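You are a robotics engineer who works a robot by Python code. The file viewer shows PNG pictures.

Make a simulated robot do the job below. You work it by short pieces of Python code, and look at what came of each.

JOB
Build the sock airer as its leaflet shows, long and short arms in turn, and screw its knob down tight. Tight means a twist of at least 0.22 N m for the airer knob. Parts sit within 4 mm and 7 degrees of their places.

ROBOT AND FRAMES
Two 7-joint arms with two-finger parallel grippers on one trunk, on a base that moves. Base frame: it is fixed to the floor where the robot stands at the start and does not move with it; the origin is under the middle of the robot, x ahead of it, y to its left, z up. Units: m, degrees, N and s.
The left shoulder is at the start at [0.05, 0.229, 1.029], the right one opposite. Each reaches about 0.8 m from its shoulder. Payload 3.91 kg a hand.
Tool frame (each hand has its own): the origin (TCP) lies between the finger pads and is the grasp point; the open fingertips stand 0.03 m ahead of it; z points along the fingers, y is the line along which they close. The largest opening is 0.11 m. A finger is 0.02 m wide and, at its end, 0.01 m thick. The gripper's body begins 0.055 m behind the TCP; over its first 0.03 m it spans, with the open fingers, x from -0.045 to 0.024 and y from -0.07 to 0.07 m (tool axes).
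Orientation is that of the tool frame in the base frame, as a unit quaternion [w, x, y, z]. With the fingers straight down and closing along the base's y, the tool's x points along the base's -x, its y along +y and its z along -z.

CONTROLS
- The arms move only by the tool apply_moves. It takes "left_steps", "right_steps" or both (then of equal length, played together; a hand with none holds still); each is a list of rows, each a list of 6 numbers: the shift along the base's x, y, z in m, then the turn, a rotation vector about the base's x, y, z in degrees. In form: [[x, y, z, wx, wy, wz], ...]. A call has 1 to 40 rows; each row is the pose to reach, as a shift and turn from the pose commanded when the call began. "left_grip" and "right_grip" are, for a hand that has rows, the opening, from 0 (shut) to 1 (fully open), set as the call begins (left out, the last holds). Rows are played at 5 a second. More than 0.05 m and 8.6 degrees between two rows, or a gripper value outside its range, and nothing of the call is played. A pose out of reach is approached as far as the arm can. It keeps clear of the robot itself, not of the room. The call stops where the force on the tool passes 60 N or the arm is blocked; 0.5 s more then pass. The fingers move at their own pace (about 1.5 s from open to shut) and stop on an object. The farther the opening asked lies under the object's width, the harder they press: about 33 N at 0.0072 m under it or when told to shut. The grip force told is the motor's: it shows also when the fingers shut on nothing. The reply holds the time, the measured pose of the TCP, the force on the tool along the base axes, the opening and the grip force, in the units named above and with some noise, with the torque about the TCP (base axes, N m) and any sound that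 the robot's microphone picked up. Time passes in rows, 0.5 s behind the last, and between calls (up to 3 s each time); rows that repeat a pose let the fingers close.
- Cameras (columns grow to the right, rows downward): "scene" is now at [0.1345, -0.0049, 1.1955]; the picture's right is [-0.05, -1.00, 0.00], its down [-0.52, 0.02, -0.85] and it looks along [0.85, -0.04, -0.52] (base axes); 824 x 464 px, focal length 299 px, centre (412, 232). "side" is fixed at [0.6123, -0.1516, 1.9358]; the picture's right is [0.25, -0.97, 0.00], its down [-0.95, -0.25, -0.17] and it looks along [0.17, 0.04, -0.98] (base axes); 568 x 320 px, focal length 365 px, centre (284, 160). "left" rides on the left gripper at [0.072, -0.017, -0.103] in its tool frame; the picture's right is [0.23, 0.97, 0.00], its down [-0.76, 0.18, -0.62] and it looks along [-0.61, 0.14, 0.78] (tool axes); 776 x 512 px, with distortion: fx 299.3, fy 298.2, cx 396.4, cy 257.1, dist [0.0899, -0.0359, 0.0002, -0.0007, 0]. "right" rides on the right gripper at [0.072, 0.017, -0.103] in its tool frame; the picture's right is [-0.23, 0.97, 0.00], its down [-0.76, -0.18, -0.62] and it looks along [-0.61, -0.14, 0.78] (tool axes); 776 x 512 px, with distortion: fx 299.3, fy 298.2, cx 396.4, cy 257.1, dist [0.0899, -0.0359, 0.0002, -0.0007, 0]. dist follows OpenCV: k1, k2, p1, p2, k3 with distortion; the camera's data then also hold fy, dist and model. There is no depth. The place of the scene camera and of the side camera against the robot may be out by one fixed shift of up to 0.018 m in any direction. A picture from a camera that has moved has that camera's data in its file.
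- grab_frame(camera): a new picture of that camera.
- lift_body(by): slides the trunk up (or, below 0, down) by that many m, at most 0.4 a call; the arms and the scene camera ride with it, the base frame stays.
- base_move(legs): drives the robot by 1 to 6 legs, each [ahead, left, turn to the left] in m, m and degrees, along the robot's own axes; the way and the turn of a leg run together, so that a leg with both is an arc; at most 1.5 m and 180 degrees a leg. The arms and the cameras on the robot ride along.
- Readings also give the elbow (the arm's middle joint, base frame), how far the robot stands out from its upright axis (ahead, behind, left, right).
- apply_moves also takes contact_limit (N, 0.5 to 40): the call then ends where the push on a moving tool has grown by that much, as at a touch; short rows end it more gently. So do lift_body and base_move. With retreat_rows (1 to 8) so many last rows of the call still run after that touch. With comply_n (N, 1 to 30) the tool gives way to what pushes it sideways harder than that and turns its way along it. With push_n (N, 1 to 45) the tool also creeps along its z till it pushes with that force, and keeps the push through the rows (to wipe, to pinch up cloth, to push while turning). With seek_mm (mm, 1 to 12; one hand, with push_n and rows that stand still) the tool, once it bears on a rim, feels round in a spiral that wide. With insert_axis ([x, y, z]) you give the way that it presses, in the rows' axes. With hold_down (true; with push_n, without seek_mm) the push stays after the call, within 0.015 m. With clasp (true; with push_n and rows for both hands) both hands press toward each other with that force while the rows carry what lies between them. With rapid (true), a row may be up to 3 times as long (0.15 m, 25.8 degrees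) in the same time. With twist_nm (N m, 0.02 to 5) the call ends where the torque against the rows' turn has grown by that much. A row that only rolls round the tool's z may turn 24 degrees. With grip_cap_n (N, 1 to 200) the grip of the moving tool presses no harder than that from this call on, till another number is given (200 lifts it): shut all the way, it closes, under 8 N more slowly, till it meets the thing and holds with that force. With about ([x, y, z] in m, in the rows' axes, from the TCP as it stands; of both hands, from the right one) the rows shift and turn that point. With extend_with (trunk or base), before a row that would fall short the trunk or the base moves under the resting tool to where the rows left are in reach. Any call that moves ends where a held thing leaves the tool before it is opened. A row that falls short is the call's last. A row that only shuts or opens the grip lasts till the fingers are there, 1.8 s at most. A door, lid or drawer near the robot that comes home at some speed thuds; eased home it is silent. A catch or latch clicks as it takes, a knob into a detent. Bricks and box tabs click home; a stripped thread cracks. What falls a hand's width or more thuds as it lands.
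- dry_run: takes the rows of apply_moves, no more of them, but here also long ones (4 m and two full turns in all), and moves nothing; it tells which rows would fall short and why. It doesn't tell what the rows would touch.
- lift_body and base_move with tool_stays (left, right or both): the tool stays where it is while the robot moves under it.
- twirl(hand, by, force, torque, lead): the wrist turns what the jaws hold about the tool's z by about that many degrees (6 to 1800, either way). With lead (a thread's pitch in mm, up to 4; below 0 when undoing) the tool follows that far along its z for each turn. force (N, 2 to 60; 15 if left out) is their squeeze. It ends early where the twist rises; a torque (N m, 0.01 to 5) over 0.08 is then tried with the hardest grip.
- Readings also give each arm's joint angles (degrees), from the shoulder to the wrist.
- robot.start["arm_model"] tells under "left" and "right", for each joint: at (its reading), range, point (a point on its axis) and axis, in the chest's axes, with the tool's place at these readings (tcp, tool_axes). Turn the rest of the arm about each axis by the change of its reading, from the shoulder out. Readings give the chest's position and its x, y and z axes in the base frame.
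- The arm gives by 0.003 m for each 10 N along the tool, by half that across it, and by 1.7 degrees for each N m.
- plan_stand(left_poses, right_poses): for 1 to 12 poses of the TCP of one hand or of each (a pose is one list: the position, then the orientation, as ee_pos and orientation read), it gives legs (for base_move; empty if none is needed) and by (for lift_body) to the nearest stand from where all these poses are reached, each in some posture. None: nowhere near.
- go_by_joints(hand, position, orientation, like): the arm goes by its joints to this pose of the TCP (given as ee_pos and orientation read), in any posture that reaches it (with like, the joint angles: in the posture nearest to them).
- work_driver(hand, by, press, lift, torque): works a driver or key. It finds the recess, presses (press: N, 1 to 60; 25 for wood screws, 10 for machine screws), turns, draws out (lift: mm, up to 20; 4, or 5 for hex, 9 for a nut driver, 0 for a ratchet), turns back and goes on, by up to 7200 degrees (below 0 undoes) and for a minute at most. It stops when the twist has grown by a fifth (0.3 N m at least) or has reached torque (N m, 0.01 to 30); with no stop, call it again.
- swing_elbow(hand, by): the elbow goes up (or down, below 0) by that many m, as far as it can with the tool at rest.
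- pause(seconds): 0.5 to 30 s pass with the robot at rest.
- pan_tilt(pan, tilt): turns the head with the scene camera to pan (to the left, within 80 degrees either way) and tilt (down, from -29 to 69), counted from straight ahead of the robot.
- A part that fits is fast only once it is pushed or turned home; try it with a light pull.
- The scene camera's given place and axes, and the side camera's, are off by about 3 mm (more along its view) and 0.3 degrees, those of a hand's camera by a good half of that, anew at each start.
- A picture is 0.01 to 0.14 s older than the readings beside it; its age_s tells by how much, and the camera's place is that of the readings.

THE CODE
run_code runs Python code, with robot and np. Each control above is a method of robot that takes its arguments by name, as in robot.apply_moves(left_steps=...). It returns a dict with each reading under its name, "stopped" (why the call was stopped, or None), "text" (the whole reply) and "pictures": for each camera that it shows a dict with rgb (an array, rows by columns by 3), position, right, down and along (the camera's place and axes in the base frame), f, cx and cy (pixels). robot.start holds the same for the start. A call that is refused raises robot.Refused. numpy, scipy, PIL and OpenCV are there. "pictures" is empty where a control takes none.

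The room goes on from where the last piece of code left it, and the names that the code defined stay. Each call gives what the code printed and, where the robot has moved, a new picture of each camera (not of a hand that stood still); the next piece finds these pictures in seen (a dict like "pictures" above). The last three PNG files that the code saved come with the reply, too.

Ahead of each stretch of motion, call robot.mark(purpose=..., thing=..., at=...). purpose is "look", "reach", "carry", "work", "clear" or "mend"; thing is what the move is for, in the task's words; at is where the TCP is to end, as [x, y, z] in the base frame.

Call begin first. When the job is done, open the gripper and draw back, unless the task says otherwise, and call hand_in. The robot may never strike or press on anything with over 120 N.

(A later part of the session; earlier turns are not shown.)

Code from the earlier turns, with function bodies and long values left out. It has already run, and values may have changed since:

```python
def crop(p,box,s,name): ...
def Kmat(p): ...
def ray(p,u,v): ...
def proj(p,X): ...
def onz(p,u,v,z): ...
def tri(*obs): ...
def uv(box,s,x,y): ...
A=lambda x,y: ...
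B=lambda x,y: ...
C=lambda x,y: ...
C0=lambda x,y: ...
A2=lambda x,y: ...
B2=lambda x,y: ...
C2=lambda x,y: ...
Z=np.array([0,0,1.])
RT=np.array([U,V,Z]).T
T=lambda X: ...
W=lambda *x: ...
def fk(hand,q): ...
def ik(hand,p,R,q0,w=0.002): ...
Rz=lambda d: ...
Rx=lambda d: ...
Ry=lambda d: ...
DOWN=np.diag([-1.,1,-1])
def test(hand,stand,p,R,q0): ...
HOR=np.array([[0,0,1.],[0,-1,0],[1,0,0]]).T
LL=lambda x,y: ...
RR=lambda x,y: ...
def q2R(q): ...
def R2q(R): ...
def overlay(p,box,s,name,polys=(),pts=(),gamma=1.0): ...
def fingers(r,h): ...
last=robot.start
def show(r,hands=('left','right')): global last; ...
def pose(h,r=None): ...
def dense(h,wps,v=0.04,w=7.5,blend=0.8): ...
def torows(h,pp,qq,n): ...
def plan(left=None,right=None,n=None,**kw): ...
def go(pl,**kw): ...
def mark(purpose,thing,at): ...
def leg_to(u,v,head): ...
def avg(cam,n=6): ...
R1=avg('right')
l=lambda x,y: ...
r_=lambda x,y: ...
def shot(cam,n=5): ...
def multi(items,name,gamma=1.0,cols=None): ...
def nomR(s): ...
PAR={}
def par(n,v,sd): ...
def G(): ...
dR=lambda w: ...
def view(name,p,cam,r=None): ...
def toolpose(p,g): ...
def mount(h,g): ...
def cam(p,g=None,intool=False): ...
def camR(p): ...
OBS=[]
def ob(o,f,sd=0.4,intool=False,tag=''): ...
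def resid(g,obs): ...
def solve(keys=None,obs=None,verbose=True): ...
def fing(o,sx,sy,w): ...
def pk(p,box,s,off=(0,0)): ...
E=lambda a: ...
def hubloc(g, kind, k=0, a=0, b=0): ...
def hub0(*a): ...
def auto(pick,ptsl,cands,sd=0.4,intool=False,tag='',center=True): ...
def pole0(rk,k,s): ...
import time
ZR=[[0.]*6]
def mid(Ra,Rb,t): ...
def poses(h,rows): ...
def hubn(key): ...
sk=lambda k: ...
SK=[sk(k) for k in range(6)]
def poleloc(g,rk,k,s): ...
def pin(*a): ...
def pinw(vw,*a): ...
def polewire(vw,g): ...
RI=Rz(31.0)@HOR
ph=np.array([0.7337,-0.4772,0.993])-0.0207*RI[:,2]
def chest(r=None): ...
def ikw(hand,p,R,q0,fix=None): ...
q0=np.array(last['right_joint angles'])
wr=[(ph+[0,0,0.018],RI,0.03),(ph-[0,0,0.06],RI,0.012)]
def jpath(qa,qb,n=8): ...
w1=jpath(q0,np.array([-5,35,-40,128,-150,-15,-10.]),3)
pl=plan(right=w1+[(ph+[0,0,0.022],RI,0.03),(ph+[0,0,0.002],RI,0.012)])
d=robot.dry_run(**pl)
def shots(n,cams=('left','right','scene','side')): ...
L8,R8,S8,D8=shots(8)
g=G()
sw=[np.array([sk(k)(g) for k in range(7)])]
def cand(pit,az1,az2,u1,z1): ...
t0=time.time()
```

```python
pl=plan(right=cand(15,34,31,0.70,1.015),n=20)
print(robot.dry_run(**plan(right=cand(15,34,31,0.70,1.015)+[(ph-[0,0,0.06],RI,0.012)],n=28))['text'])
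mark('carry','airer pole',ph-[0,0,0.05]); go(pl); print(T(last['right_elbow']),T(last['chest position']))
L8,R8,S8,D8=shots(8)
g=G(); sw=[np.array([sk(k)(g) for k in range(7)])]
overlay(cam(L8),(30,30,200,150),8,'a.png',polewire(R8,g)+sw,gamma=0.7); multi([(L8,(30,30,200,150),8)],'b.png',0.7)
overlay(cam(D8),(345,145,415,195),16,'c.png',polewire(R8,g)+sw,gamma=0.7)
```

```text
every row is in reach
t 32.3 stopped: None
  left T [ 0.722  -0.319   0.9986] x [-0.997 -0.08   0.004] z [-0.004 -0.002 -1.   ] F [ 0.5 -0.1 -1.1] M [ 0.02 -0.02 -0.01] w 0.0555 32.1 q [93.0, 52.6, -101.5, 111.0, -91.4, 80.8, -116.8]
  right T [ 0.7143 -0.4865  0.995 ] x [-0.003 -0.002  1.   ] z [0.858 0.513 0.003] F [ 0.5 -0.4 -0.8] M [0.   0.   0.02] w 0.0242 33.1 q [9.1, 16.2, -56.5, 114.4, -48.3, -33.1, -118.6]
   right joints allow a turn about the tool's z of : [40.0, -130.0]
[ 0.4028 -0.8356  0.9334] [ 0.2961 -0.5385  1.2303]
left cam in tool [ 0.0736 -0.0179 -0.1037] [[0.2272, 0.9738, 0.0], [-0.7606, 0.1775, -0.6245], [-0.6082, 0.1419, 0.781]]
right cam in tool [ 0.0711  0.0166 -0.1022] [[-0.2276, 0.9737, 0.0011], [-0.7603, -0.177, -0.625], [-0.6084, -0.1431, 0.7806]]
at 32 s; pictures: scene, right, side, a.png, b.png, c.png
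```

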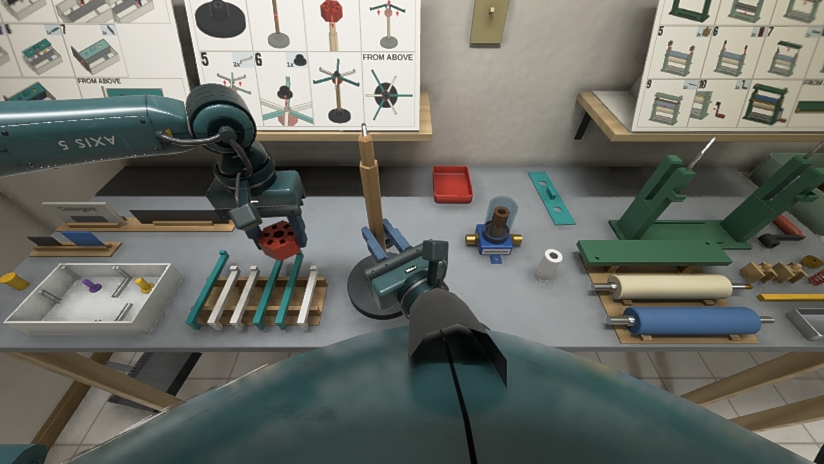

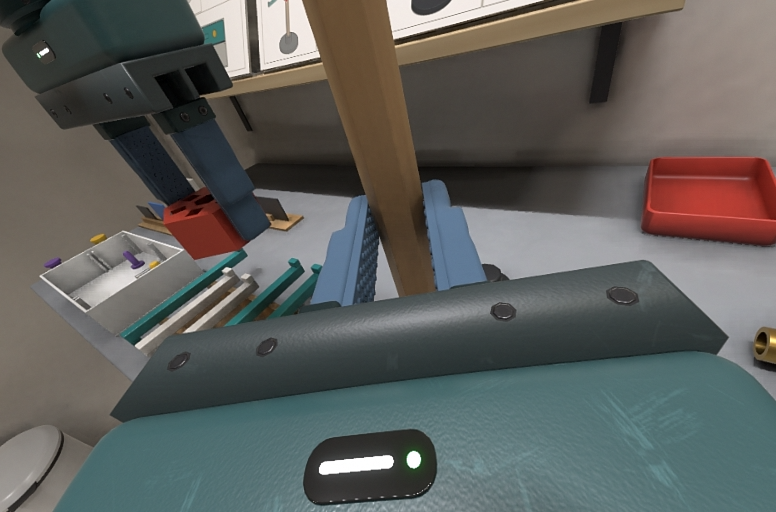

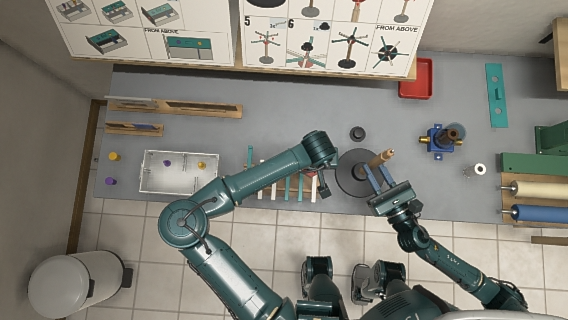

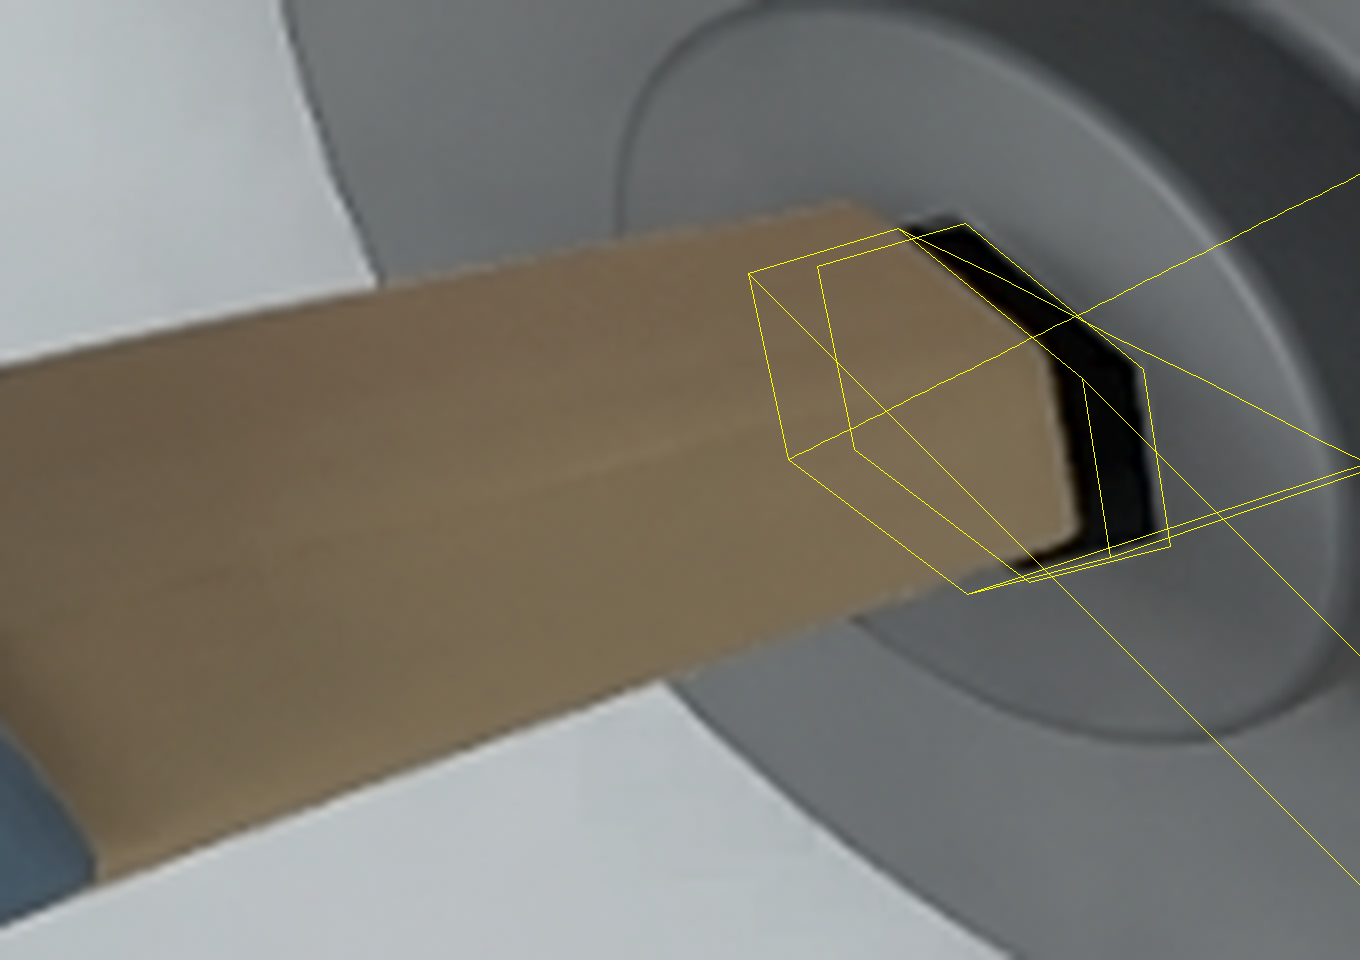

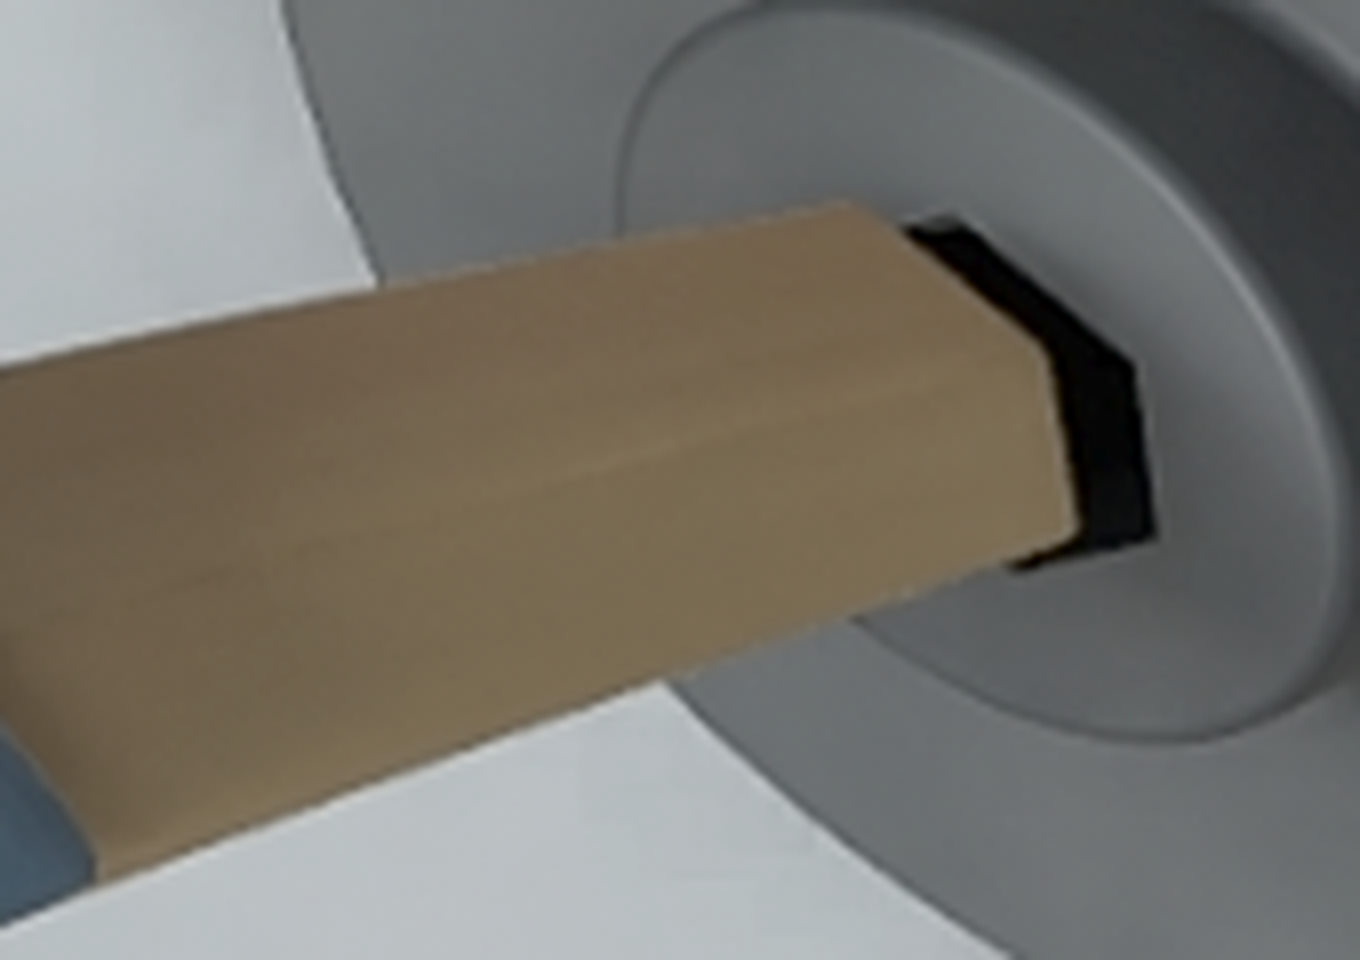

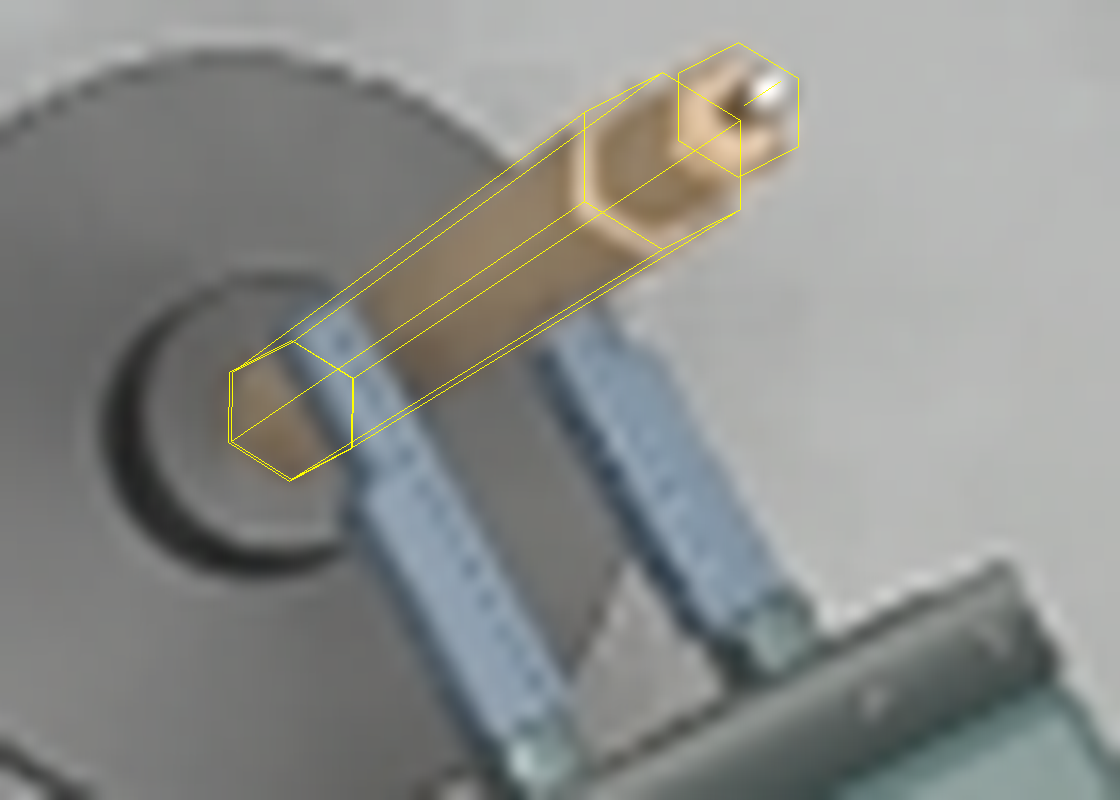

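```python
f=pk(L8,(30,30),8)
auto(f,[(955,214),(1133,361),(1159,538)],SK,0.3,tag='sock')
P6=lambda vw,rk,s:[(lambda k:lambda g:pinw(vw,rk,k,s)(g)[0])(k) for k in range(6)]
auto(f,[(856,199),(1047,349),(1081,533)],P6(R8,'R','b'),0.5,tag='pb')
X=proj(cam(L8),[q(G()) for q in P6(R8,'R','b')]); print((X-[30,30])*8)
kk=lambda x,y:int(np.argmin(np.linalg.norm((X-[30,30])*8-[x,y],axis=1)))
for q in [(2,365),(380,288),(620,239)]: ob(f(*q),pinw(R8,'R',kk(898,229),'bs'),0.4,tag='pl')
for q in [(100,883),(665,683),(850,618)]: ob(f(*q),pinw(R8,'R',kk(968,594),'bs'),0.4,tag='pl')
ob(pk(D8,(345,145),16)(766,91),pinw(R8,'0',0,'e'),0.6,tag='stud')
for k in PAR:
    if k.startswith('v_R') or k.startswith('v_L'): PAR[k][2][:3]=0.0008
solve(); g=G()
for k in ('v_R8','v_L8'): print(k,g[k])
b=pinw(R8,'0',0,'bs')(g); print('bottom-socket',b[0]-g['sock'][:3],'axis',(b[1]-b[0])/0.2384)
v_=pinw(R8,'R',1,'b')(g)[0]-b[0]; print(np.degrees(np.arctan2(v_[1],v_[0])))
overlay(cam(S8),(340,115,420,260),6,'a.png',polewire(R8,g))
```

```text
[[ 784.3668  455.4914]
 [ 963.3877  590.6466]
 [1106.7922  553.3415]
 [1078.2675  374.2279]
 [ 894.6463  224.9953]
 [ 744.4136  269.6091]]
rms 3.31 [('L3', 'hole', array([-1. , -0.5])), ('L3', 'hole', array([-1.1,  0.2])), ('L3', 'hole', array([ 1. , -0.2])), ('L3', 'hole', array([-0.3, -1.1])), ('L3', 'hole', array([-1. ,  0.1])), ('L3', 'hole', array([ 1.1, -0.5])), ('L3', 'hole', array([0.5, 0.9])), ('L8', 'sock', array([-0.3,  1.9])), ('L8', 'sock', array([16.6, -3.6])), ('L8', 'sock', array([-1.2,  0.2])), ('L8', 'pb', array([0.1, 2.5])), ('L8', 'pb', array([16.6, -3.2])), ('L8', 'pb', array([-2.1,  0.5]))]
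m_left [-0.0017 -0.0007  0.0007 -0.1442 -0.0492 -0.0308] +- [0.0004 0.0003 0.0006 0.0893 0.0986 0.0724]
m_right [-0.0007 -0.0017 -0.0014 -0.0342  0.0892 -0.045 ] +- [0.0004 0.0003 0.0006 0.1074 0.1338 0.0657]
m_scene [-0.0011  0.0012 -0.0011 -0.38   -0.0281 -0.2038] +- [0.0026 0.0026 0.0033 0.2081 0.1672 0.1562]
m_side [ 0.0008 -0.0004  0.0006 -0.0079  0.0614  0.0055] +- [0.0026 0.0026 0.0035 0.1927 0.1894 0.1548]
shift [-0.0102  0.0056 -0.0126] +- [0.0028 0.0028 0.0033]
pad [0.0096 0.0009 0.03  ] +- [0.0001 0.0002 0.0004]
zt [0.8181] +- [0.0011]
hub [ 0.8199  0.0495 11.8637] +- [0.0006 0.0007 0.1494]
hubdim [0.0325 0.0307 0.0095 0.0191 0.0047] +- [0.0002 0.0003 0.0001 0.0001 0.    ]
pole [ 0.8385 -0.0685  0.0303] +- [0.0006 0.0008 0.128 ]
poledim [0.0126 0.0092 0.2379 0.0362 0.039  0.055 ] +- [0.0001 0.0002 0.001  0.0003 0.004  0.0005]
hubB [ 0.8207  0.0471 12.296 ] +- [0.0009 0.0008 0.147 ]
hubC [ 0.8173  0.0521 15.6393] +- [0.0009 0.0008 0.1652]
sock [ 0.7334 -0.4768  0.8735  0.8383  0.0129] +- [0.0007 0.0007 0.0014 0.3015 0.0001]
pin [ 0.1299 -0.      0.02   -0.0305 -0.0864 -0.0177] +- [0.0009 0.0002 0.0008 0.4282 0.1554 0.0787]
v_R8 [-0.0003 -0.0001  0.     -0.0146  0.0202  0.0004]
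v_L8 [ 0.0023 -0.0037  0.0072 -0.2127 -0.0962  0.0673]
bottom-socket [-0.0025  0.0007  0.0127] axis [ 0.0005 -0.0003  0.998 ]
0.8859451354216676
at 32 s; pictures: a.png
```

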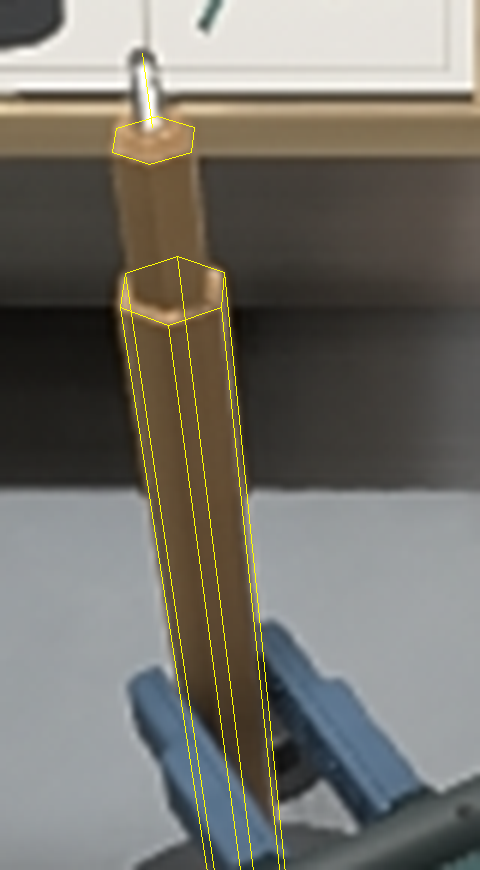

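```python
OBS[:]=[o for o in OBS if not(o[0]['name']=='L8' and o[6] in('sock','pb'))]
PAR['v_L8'][0][:]=0
f=pk(L8,(30,30),8)
auto(f,[(955,214),(1133,361),(1159,538)],SK,0.3,tag='sock',center=False)
auto(f,[(856,199),(1047,349),(1081,533)],P6(R8,'R','b'),0.5,tag='pb',center=False)
solve(); g=G()
for k in ('v_R8','v_L8'): print(k,g[k])
b=pinw(R8,'0',0,'bs')(g); print('bottom-socket',b[0]-g['sock'][:3],'axis',(b[1]-b[0])/0.2384)
v_=pinw(R8,'R',1,'b')(g)[0]-b[0]; print(np.degrees(np.arctan2(v_[1],v_[0])))
```

```text
rms 1.05 [('L3', 'hole', array([-1. , -0.5])), ('L3', 'hole', array([-1.1,  0.2])), ('L3', 'hole', array([ 1. , -0.2])), ('L3', 'hole', array([-0.3, -1.1])), ('L3', 'hole', array([-1. ,  0.1])), ('L3', 'hole', array([ 1.1, -0.5])), ('L3', 'hole', array([0.5, 0.9]))]
m_left [-0.0017 -0.0007  0.0008 -0.1624 -0.0501 -0.0156] +- [0.0003 0.0003 0.0006 0.0908 0.0978 0.072 ]
m_right [-0.0007 -0.0016 -0.0013  0.0165  0.062  -0.0414] +- [0.0004 0.0003 0.0006 0.1055 0.1311 0.0652]
m_scene [-0.0009  0.0012 -0.0014 -0.3092  0.0283 -0.2967] +- [0.0026 0.0026 0.0033 0.2025 0.1667 0.1576]
m_side [ 0.0008 -0.0005  0.0001 -0.0073  0.0984 -0.0128] +- [0.0026 0.0026 0.0035 0.1926 0.1896 0.1543]
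shift [-0.0098  0.0061 -0.0129] +- [0.0028 0.0028 0.0033]
pad [0.0096 0.0008 0.03  ] +- [0.0001 0.0002 0.0004]
zt [0.8179] +- [0.0011]
hub [ 0.8203  0.0491 11.849 ] +- [0.0006 0.0006 0.1492]
hubdim [0.0325 0.0307 0.0095 0.0191 0.0047] +- [0.0002 0.0003 0.0001 0.0001 0.    ]
pole [ 0.8387 -0.0691  0.0248] +- [0.0006 0.0007 0.1282]
poledim [0.0126 0.0092 0.2377 0.0363 0.039  0.055 ] +- [0.0001 0.0002 0.001  0.0003 0.004  0.0005]
hubB [ 0.8208  0.0471 12.277 ] +- [0.0009 0.0008 0.1467]
hubC [ 0.8174  0.0521 15.6199] +- [0.0009 0.0008 0.165 ]
sock [ 0.7337 -0.4772  0.8747  0.9111  0.0129] +- [0.0007 0.0007 0.0013 0.2807 0.0001]
pin [ 0.1304 -0.0001  0.0205  0.4671 -0.115  -0.0126] +- [0.0009 0.0002 0.0007 0.3706 0.1528 0.079 ]
v_R8 [-0.0006 -0.      0.0004 -0.0286  0.0231  0.0327]
v_L8 [ 0.0005  0.0003 -0.0004  0.0371 -0.0248 -0.005 ]
bottom-socket [-0.0029  0.0015  0.0126] axis [0.0011 0.0001 0.9969]
1.4158124259828624
at 32 s; pictures: none, as the robot has not moved
```

```python
p0,R0_=pose('right')
def rel(*rows): return [[float(x) for x in np.r_[W(r[:3]),W(r[3:]) if len(r)>3 else np.zeros(3)]] for r in rows]
mark('carry','airer pole',p0+[0.0022,-0.001,-0.055])
rows=rel([0.0014,-0.0007,-0.001,0,0,-0.2],[0.0022,-0.001,-0.004,0,0,-0.3],*[[0.0022,-0.001,-z,0,0,-0.3] for z in np.arange(0.007,0.066,0.004)])
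go(dict(right_steps=rows),contact_limit=8)
L9=shot('left'); multi([(L9,(0,0,300,200),4.5)],'a.png',0.7)
```

```text
t 36.3 stopped: stopped in row 17 (right hand): the force on the tool changed by as much as was asked; the commanded pose now lies on the row's line, as far along as the tool got
  left T [ 0.7218 -0.319   0.9986] x [-0.997 -0.08   0.004] z [-0.004 -0.002 -1.   ] F [ 0.1 -0.1  0.4] M [0.   0.02 0.01] w 0.0555 33.4 q [93.0, 52.6, -101.5, 111.0, -91.3, 80.9, -116.8]
  right T [ 0.7178 -0.4884  0.9416] x [-0.003  0.001  1.   ] z [0.862 0.508 0.002] F [ 0.2 -0.  -0.7] M [ 0.09 -0.04 -0.01] w 0.0242 32.1 q [2.6, 13.0, -51.5, 105.3, -64.4, -23.1, -106.9]
   right joints allow a turn about the tool's z of : [20.0, -130.0]
   stopped in row 17 (right hand) : the force on the tool changed by as much as was asked; the commanded pose now lies on the row's line, as far along as the tool got
left cam in tool [ 0.0735 -0.0179 -0.1037] [[0.2272, 0.9739, 0.0], [-0.7607, 0.1775, -0.6244], [-0.6081, 0.1418, 0.7811]]
at 36 s; pictures: scene, right, side, a.png
```

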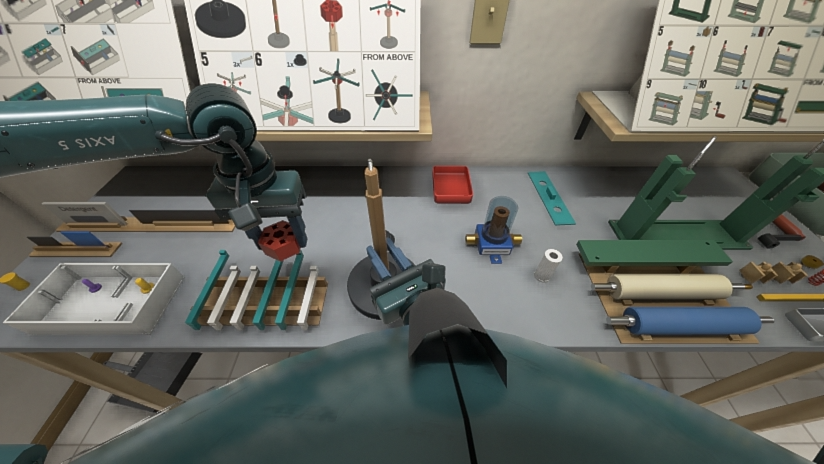

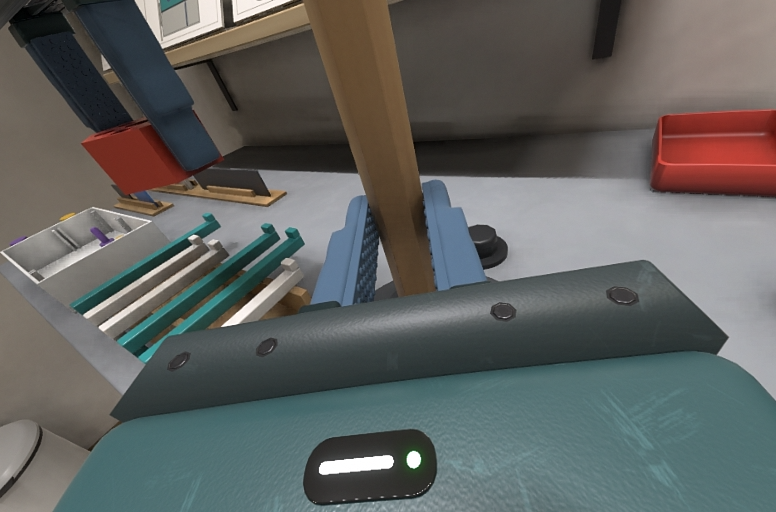

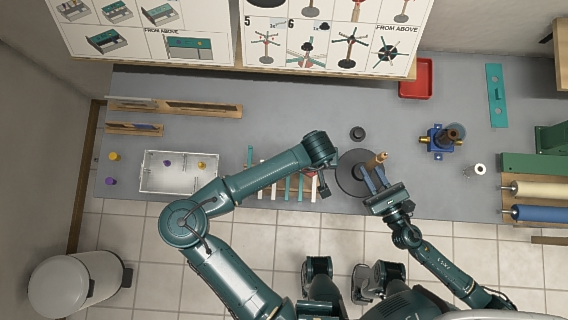

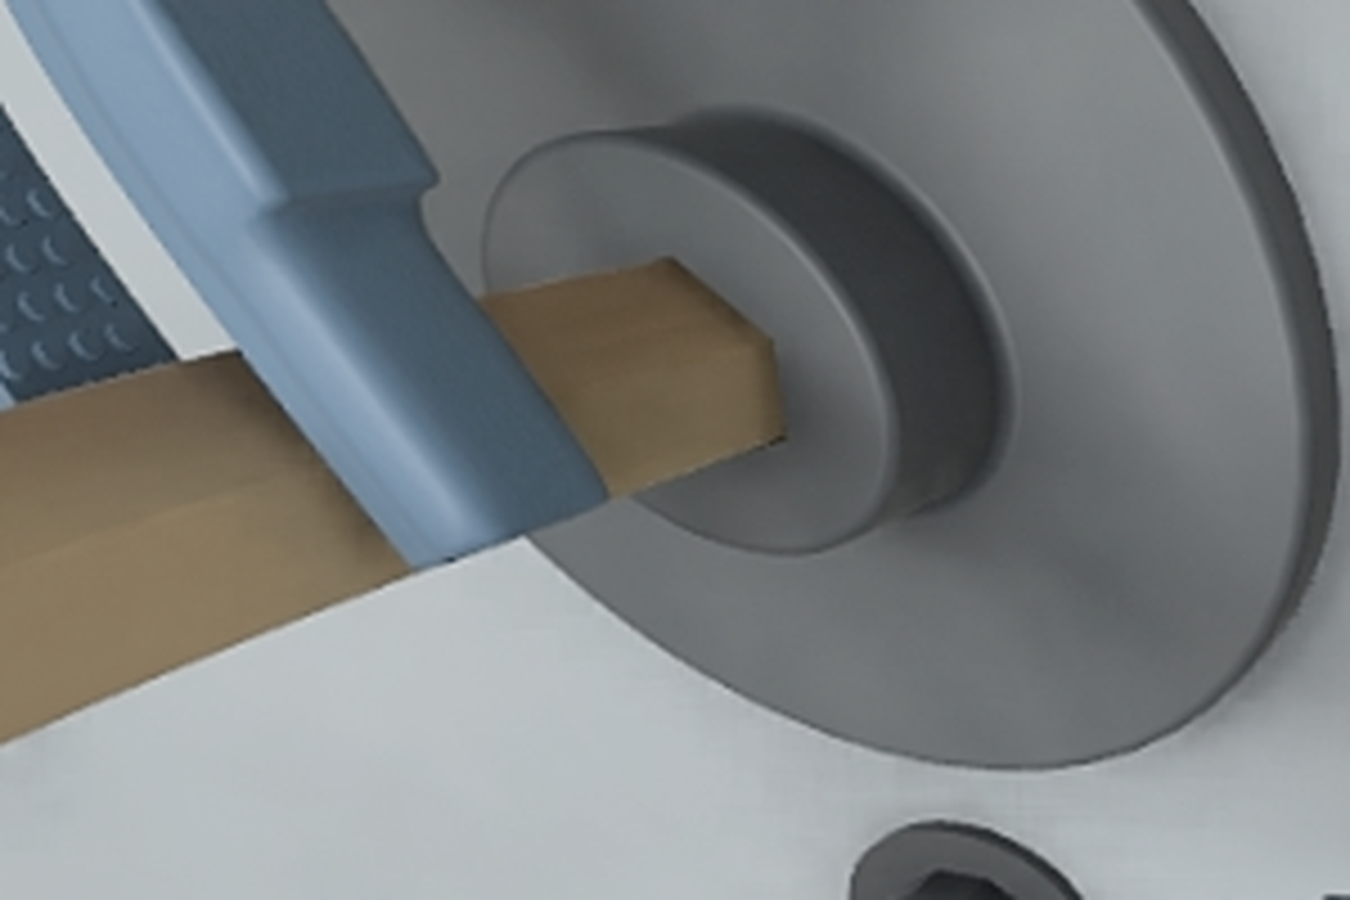

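```python
g=G(); cR=cam(R1)
for dep in (0.035,0.04,0.045,0.05):
    print(dep,((proj(cR,[sk(k)(g)-dep*Z for k in range(6)])+0.5-[322,123])*18+630).round(0).tolist())
mark('work','airer pole',pose('right')[0]-[0,0,0.003])
go(dict(right_steps=ZR*8),push_n=20,insert_axis=[0,0,-1])
print(last['text'][-400:])
```

```text
0.035 [[1040.0, 957.0], [1122.0, 868.0], [1079.0, 736.0], [951.0, 694.0], [868.0, 787.0], [915.0, 918.0]]
0.04 [[1046.0, 941.0], [1128.0, 852.0], [1085.0, 721.0], [958.0, 680.0], [876.0, 773.0], [922.0, 903.0]]
0.045 [[1052.0, 926.0], [1134.0, 837.0], [1091.0, 707.0], [965.0, 666.0], [883.0, 758.0], [929.0, 887.0]]
0.05 [[1058.0, 911.0], [1139.0, 823.0], [1097.0, 692.0], [972.0, 652.0], [891.0, 743.0], [936.0, 872.0]]
t 38.3 stopped: None
  left T [ 0.7212 -0.3194  0.9988] x [-0.997 -0.08   0.002] z [-0.002 -0.002 -1.   ] F [ 0.6  0.2 -1.3] M [-0.05  0.02  0.02] w 0.0555 32.8 q [93.0, 52.6, -101.5, 111.0, -91.4, 80.8, -116.8]
  right T [ 0.7174 -0.4878  0.9406] x [-0.023 -0.01   1.   ] z [0.859 0.512 0.024] F [-1.2  0.4 20.3] M [ 0.19 -0.24 -0.01] w 0.0242 33.5 q [1.4, 12.0, -50.0, 104.3, -69.4, -20.8, -103.2]
   left_mean force : [-0.2, 0.02, -0.57]
   right_mean force : [-1.23, -0.28, 16.23]
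   right joints allow a turn about the tool's z of : [10.0, -130.0]
3.2]
right_elbow: [0.5105, -0.7338, 0.9235]
right joints allow a turn about the tool's z of: [10.0, -130.0]
trunk travel left (down, up): [-0.451, 0.052]
robot x, y, heading: [0.3926, -0.4739, 10.7]
stands out: [0.472, 0.295, 0.529, 0.342]
chest position: [0.3885, -0.4734, 1.2294]
chest axes: [[0.9834, 0.1815, 0.0015], [-0.1815, 0.9834, 0.0002], [-0.0014, -0.0005, 1.0]]
head pan, tilt: [0.1, 47.9]
at 38 s; pictures: scene, right, side
```

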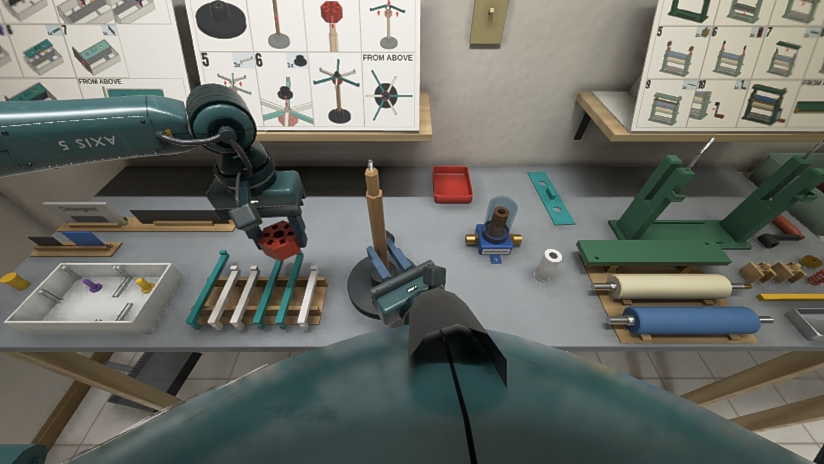

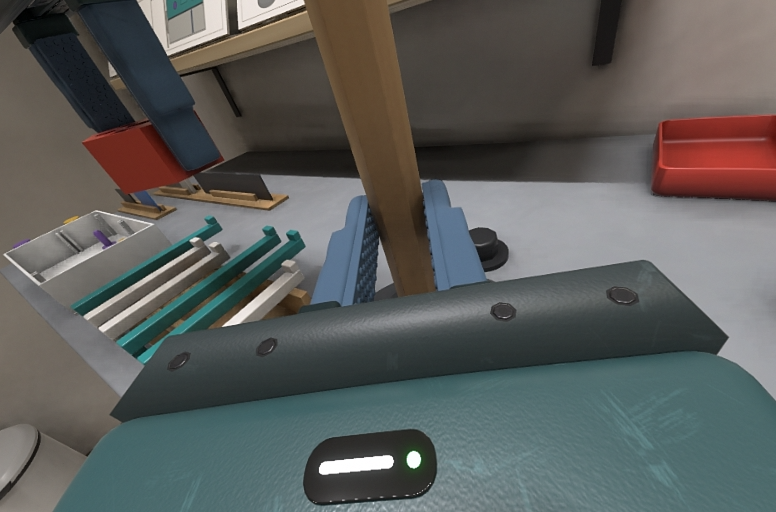

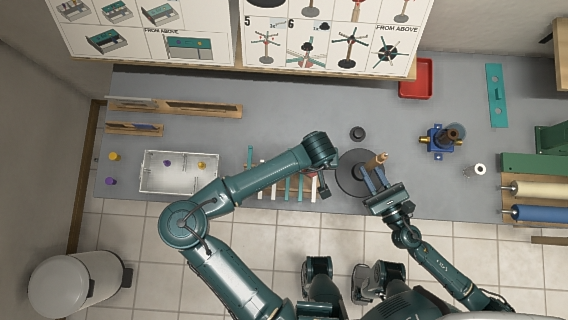

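```python
R9=shot('right'); view('R9',R9,'right'); print(R9['tool'][0],R9['tool'][1][:,0])
La=avg('left')
mark('work','airer pole',pose('right')[0]+[0,0,0.003])
go(dict(right_steps=rel([0,0,.0015],[0,0,.003],[0,0,.003],[0,0,.003])))
Lb=avg('left')
multi([(La,(40,0,310,190),2.6),(Lb,(40,0,310,190),2.6)],'a.png',0.7)
```

```text
right cam in tool [ 0.0721  0.0161 -0.1033] [[-0.2279, 0.9737, -0.0021], [-0.7609, -0.1794, -0.6235], [-0.6075, -0.1405, 0.7818]]
[ 0.7164 -0.4875  0.9401] [-0.0203 -0.0099  0.9997]
t 39.1 stopped: None
  left T [ 0.7215 -0.3192  0.9987] x [-0.997 -0.08   0.002] z [-0.002 -0.002 -1.   ] F [-0.1 -0.1 -1. ] M [-0.04  0.02 -0.05] w 0.0555 32.9 q [93.0, 52.6, -101.5, 111.0, -91.3, 80.9, -116.8]
  right T [ 0.7179 -0.4875  0.9407] x [-0.02  -0.009  1.   ] z [0.859 0.512 0.022] F [ 0.3  0.  14.1] M [ 0.2  -0.24  0.02] w 0.0242 33.1 q [1.6, 12.1, -50.3, 104.4, -68.6, -21.2, -103.8]
   left_mean force : [-0.24, 0.24, -0.48]
   right_mean force : [-0.15, 0.23, 13.62]
   right joints allow a turn about the tool's z of : [10.0, -130.0]
at 39 s; pictures: scene, side, a.png
```

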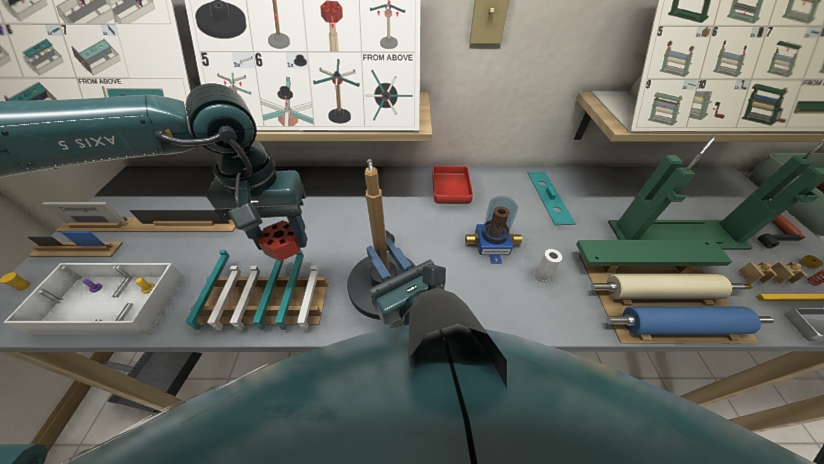

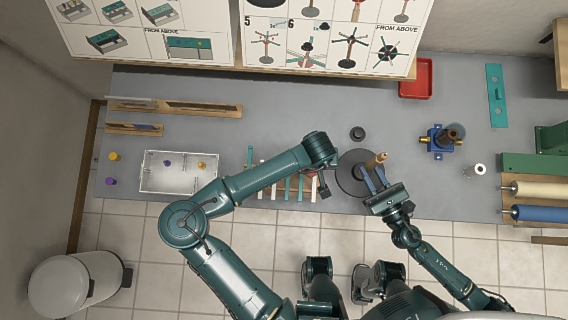

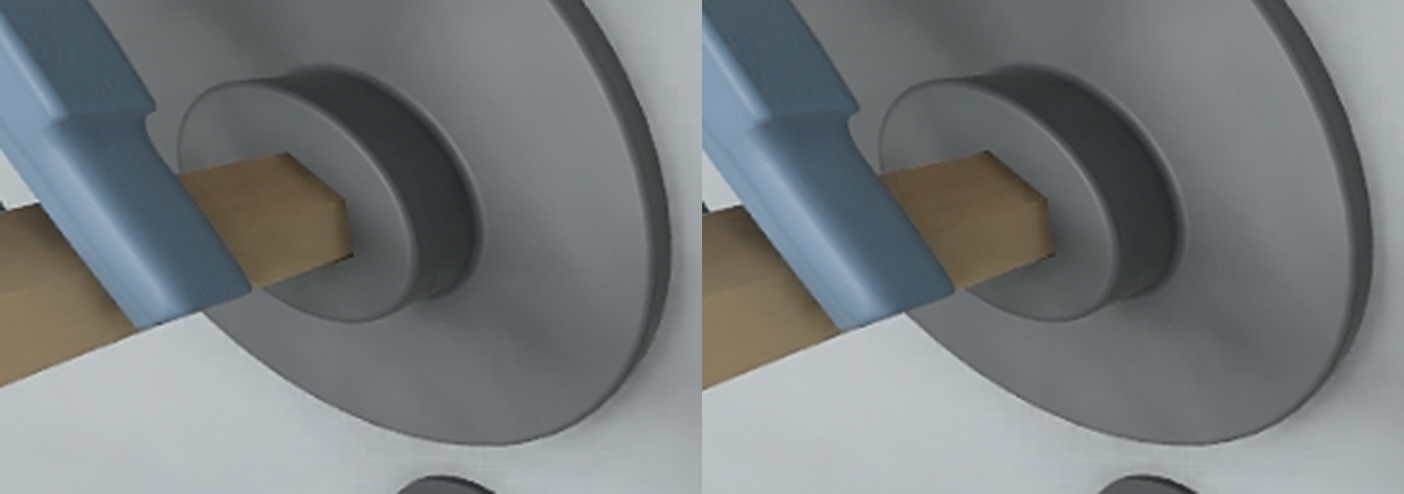

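```python
go(dict(right_steps=rel([0,0,.003],[0,0,.006],[0,0,.0085],[0,0,.0085],[0,0,.0085])))
Lb=avg('left')
multi([(La,(40,0,310,190),2.6),(Lb,(40,0,310,190),2.6)],'a.png',0.7)
```

```text
t 40.2 stopped: None
  left T [ 0.7223 -0.3192  1.0008] x [-0.997 -0.08   0.004] z [-0.004 -0.002 -1.   ] F [ 0.8  0.3 -0.7] M [ 0.01 -0.01 -0.01] w 0.0555 32.6 q [93.1, 52.6, -101.5, 111.0, -91.3, 80.9, -116.8]
  right T [ 0.7182 -0.4878  0.941 ] x [-0.004 -0.004  1.   ] z [0.861 0.509 0.005] F [0.2 2.8 0.5] M [ 0.24 -0.13  0.02] w 0.0242 32.7 q [2.6, 12.8, -51.3, 105.0, -64.9, -22.7, -106.2]
   left_mean force : [-0.13, -0.15, -0.75]
   right_mean force : [0.01, 2.76, 0.54]
   right joints allow a turn about the tool's z of : [20.0, -130.0]
at 40 s; pictures: scene, right, side, a.png
```

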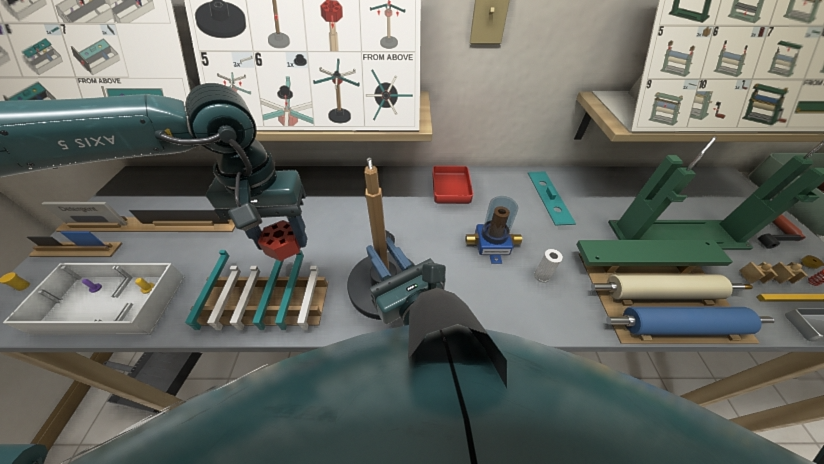

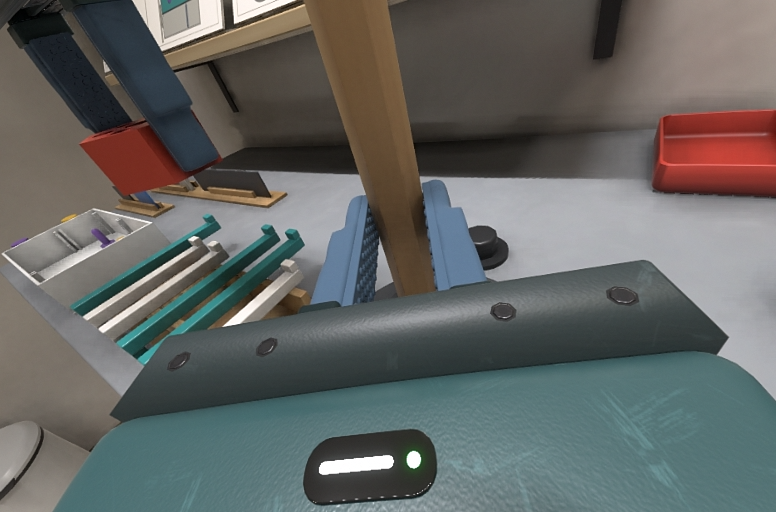

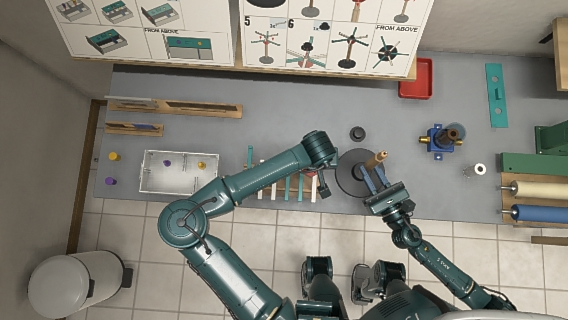

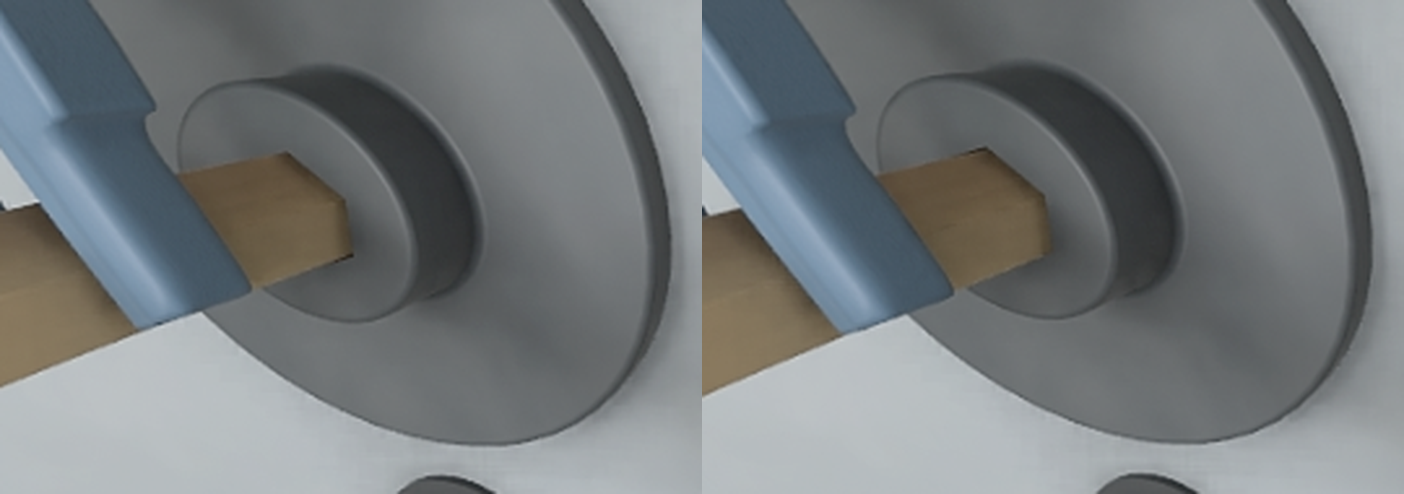

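```python
RHub=Rz(0.8)@DOWN
mark('carry','airer hub',[0.735,-0.477,1.107])
go(plan(left=[([0.735,-0.345,1.12],RHub),([0.768,-0.452,1.178],RHub)],v=0.032))
L10,R10,S10,D10=shots(10)
g=G()
X=proj(cam(L10),pinw(R10,'0',0,'e')(g))[0].astype(int); bx=(X[0]-40,X[1]-45,X[0]+40,X[1]+30); print(bx)
multi([(L10,bx,12)],'a.png',0.8); overlay(cam(L10),bx,12,'b.png',polewire(R10,g))
multi([(S10,(350,150,395,205),16)],'c.png',0.8)
```

```text
t 42.7 stopped: None
  left T [ 0.7681 -0.4524  1.1764] x [-1.    -0.012 -0.004] z [ 0.004 -0.    -1.   ] F [ 0.5  0.1 -0.5] M [-0.    0.03  0.01] w 0.0555 33.0 q [107.8, 26.0, -90.0, 88.6, -74.1, 98.0, -115.2]
  right T [ 0.7182 -0.488   0.941 ] x [-0.003 -0.006  1.   ] z [0.861 0.509 0.006] F [0.6 2.2 0.6] M [ 0.24 -0.13  0.03] w 0.0242 33.1 q [2.6, 12.8, -51.2, 105.0, -65.0, -22.7, -106.2]
   left joints allow a turn about the tool's z of : [60.0, -310.0]
left cam in tool [ 0.0729 -0.0155 -0.1027] [[0.2278, 0.9737, 0.0001], [-0.7627, 0.1785, -0.6216], [-0.6053, 0.1415, 0.7834]]
right cam in tool [ 0.0705  0.0168 -0.1018] [[-0.224, 0.9746, 0.0004], [-0.7605, -0.1745, -0.6255], [-0.6095, -0.1405, 0.7802]]
(np.int64(319), np.int64(66), np.int64(399), np.int64(141))
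at 43 s; pictures: scene, right, left, side, a.png, b.png, c.png
```

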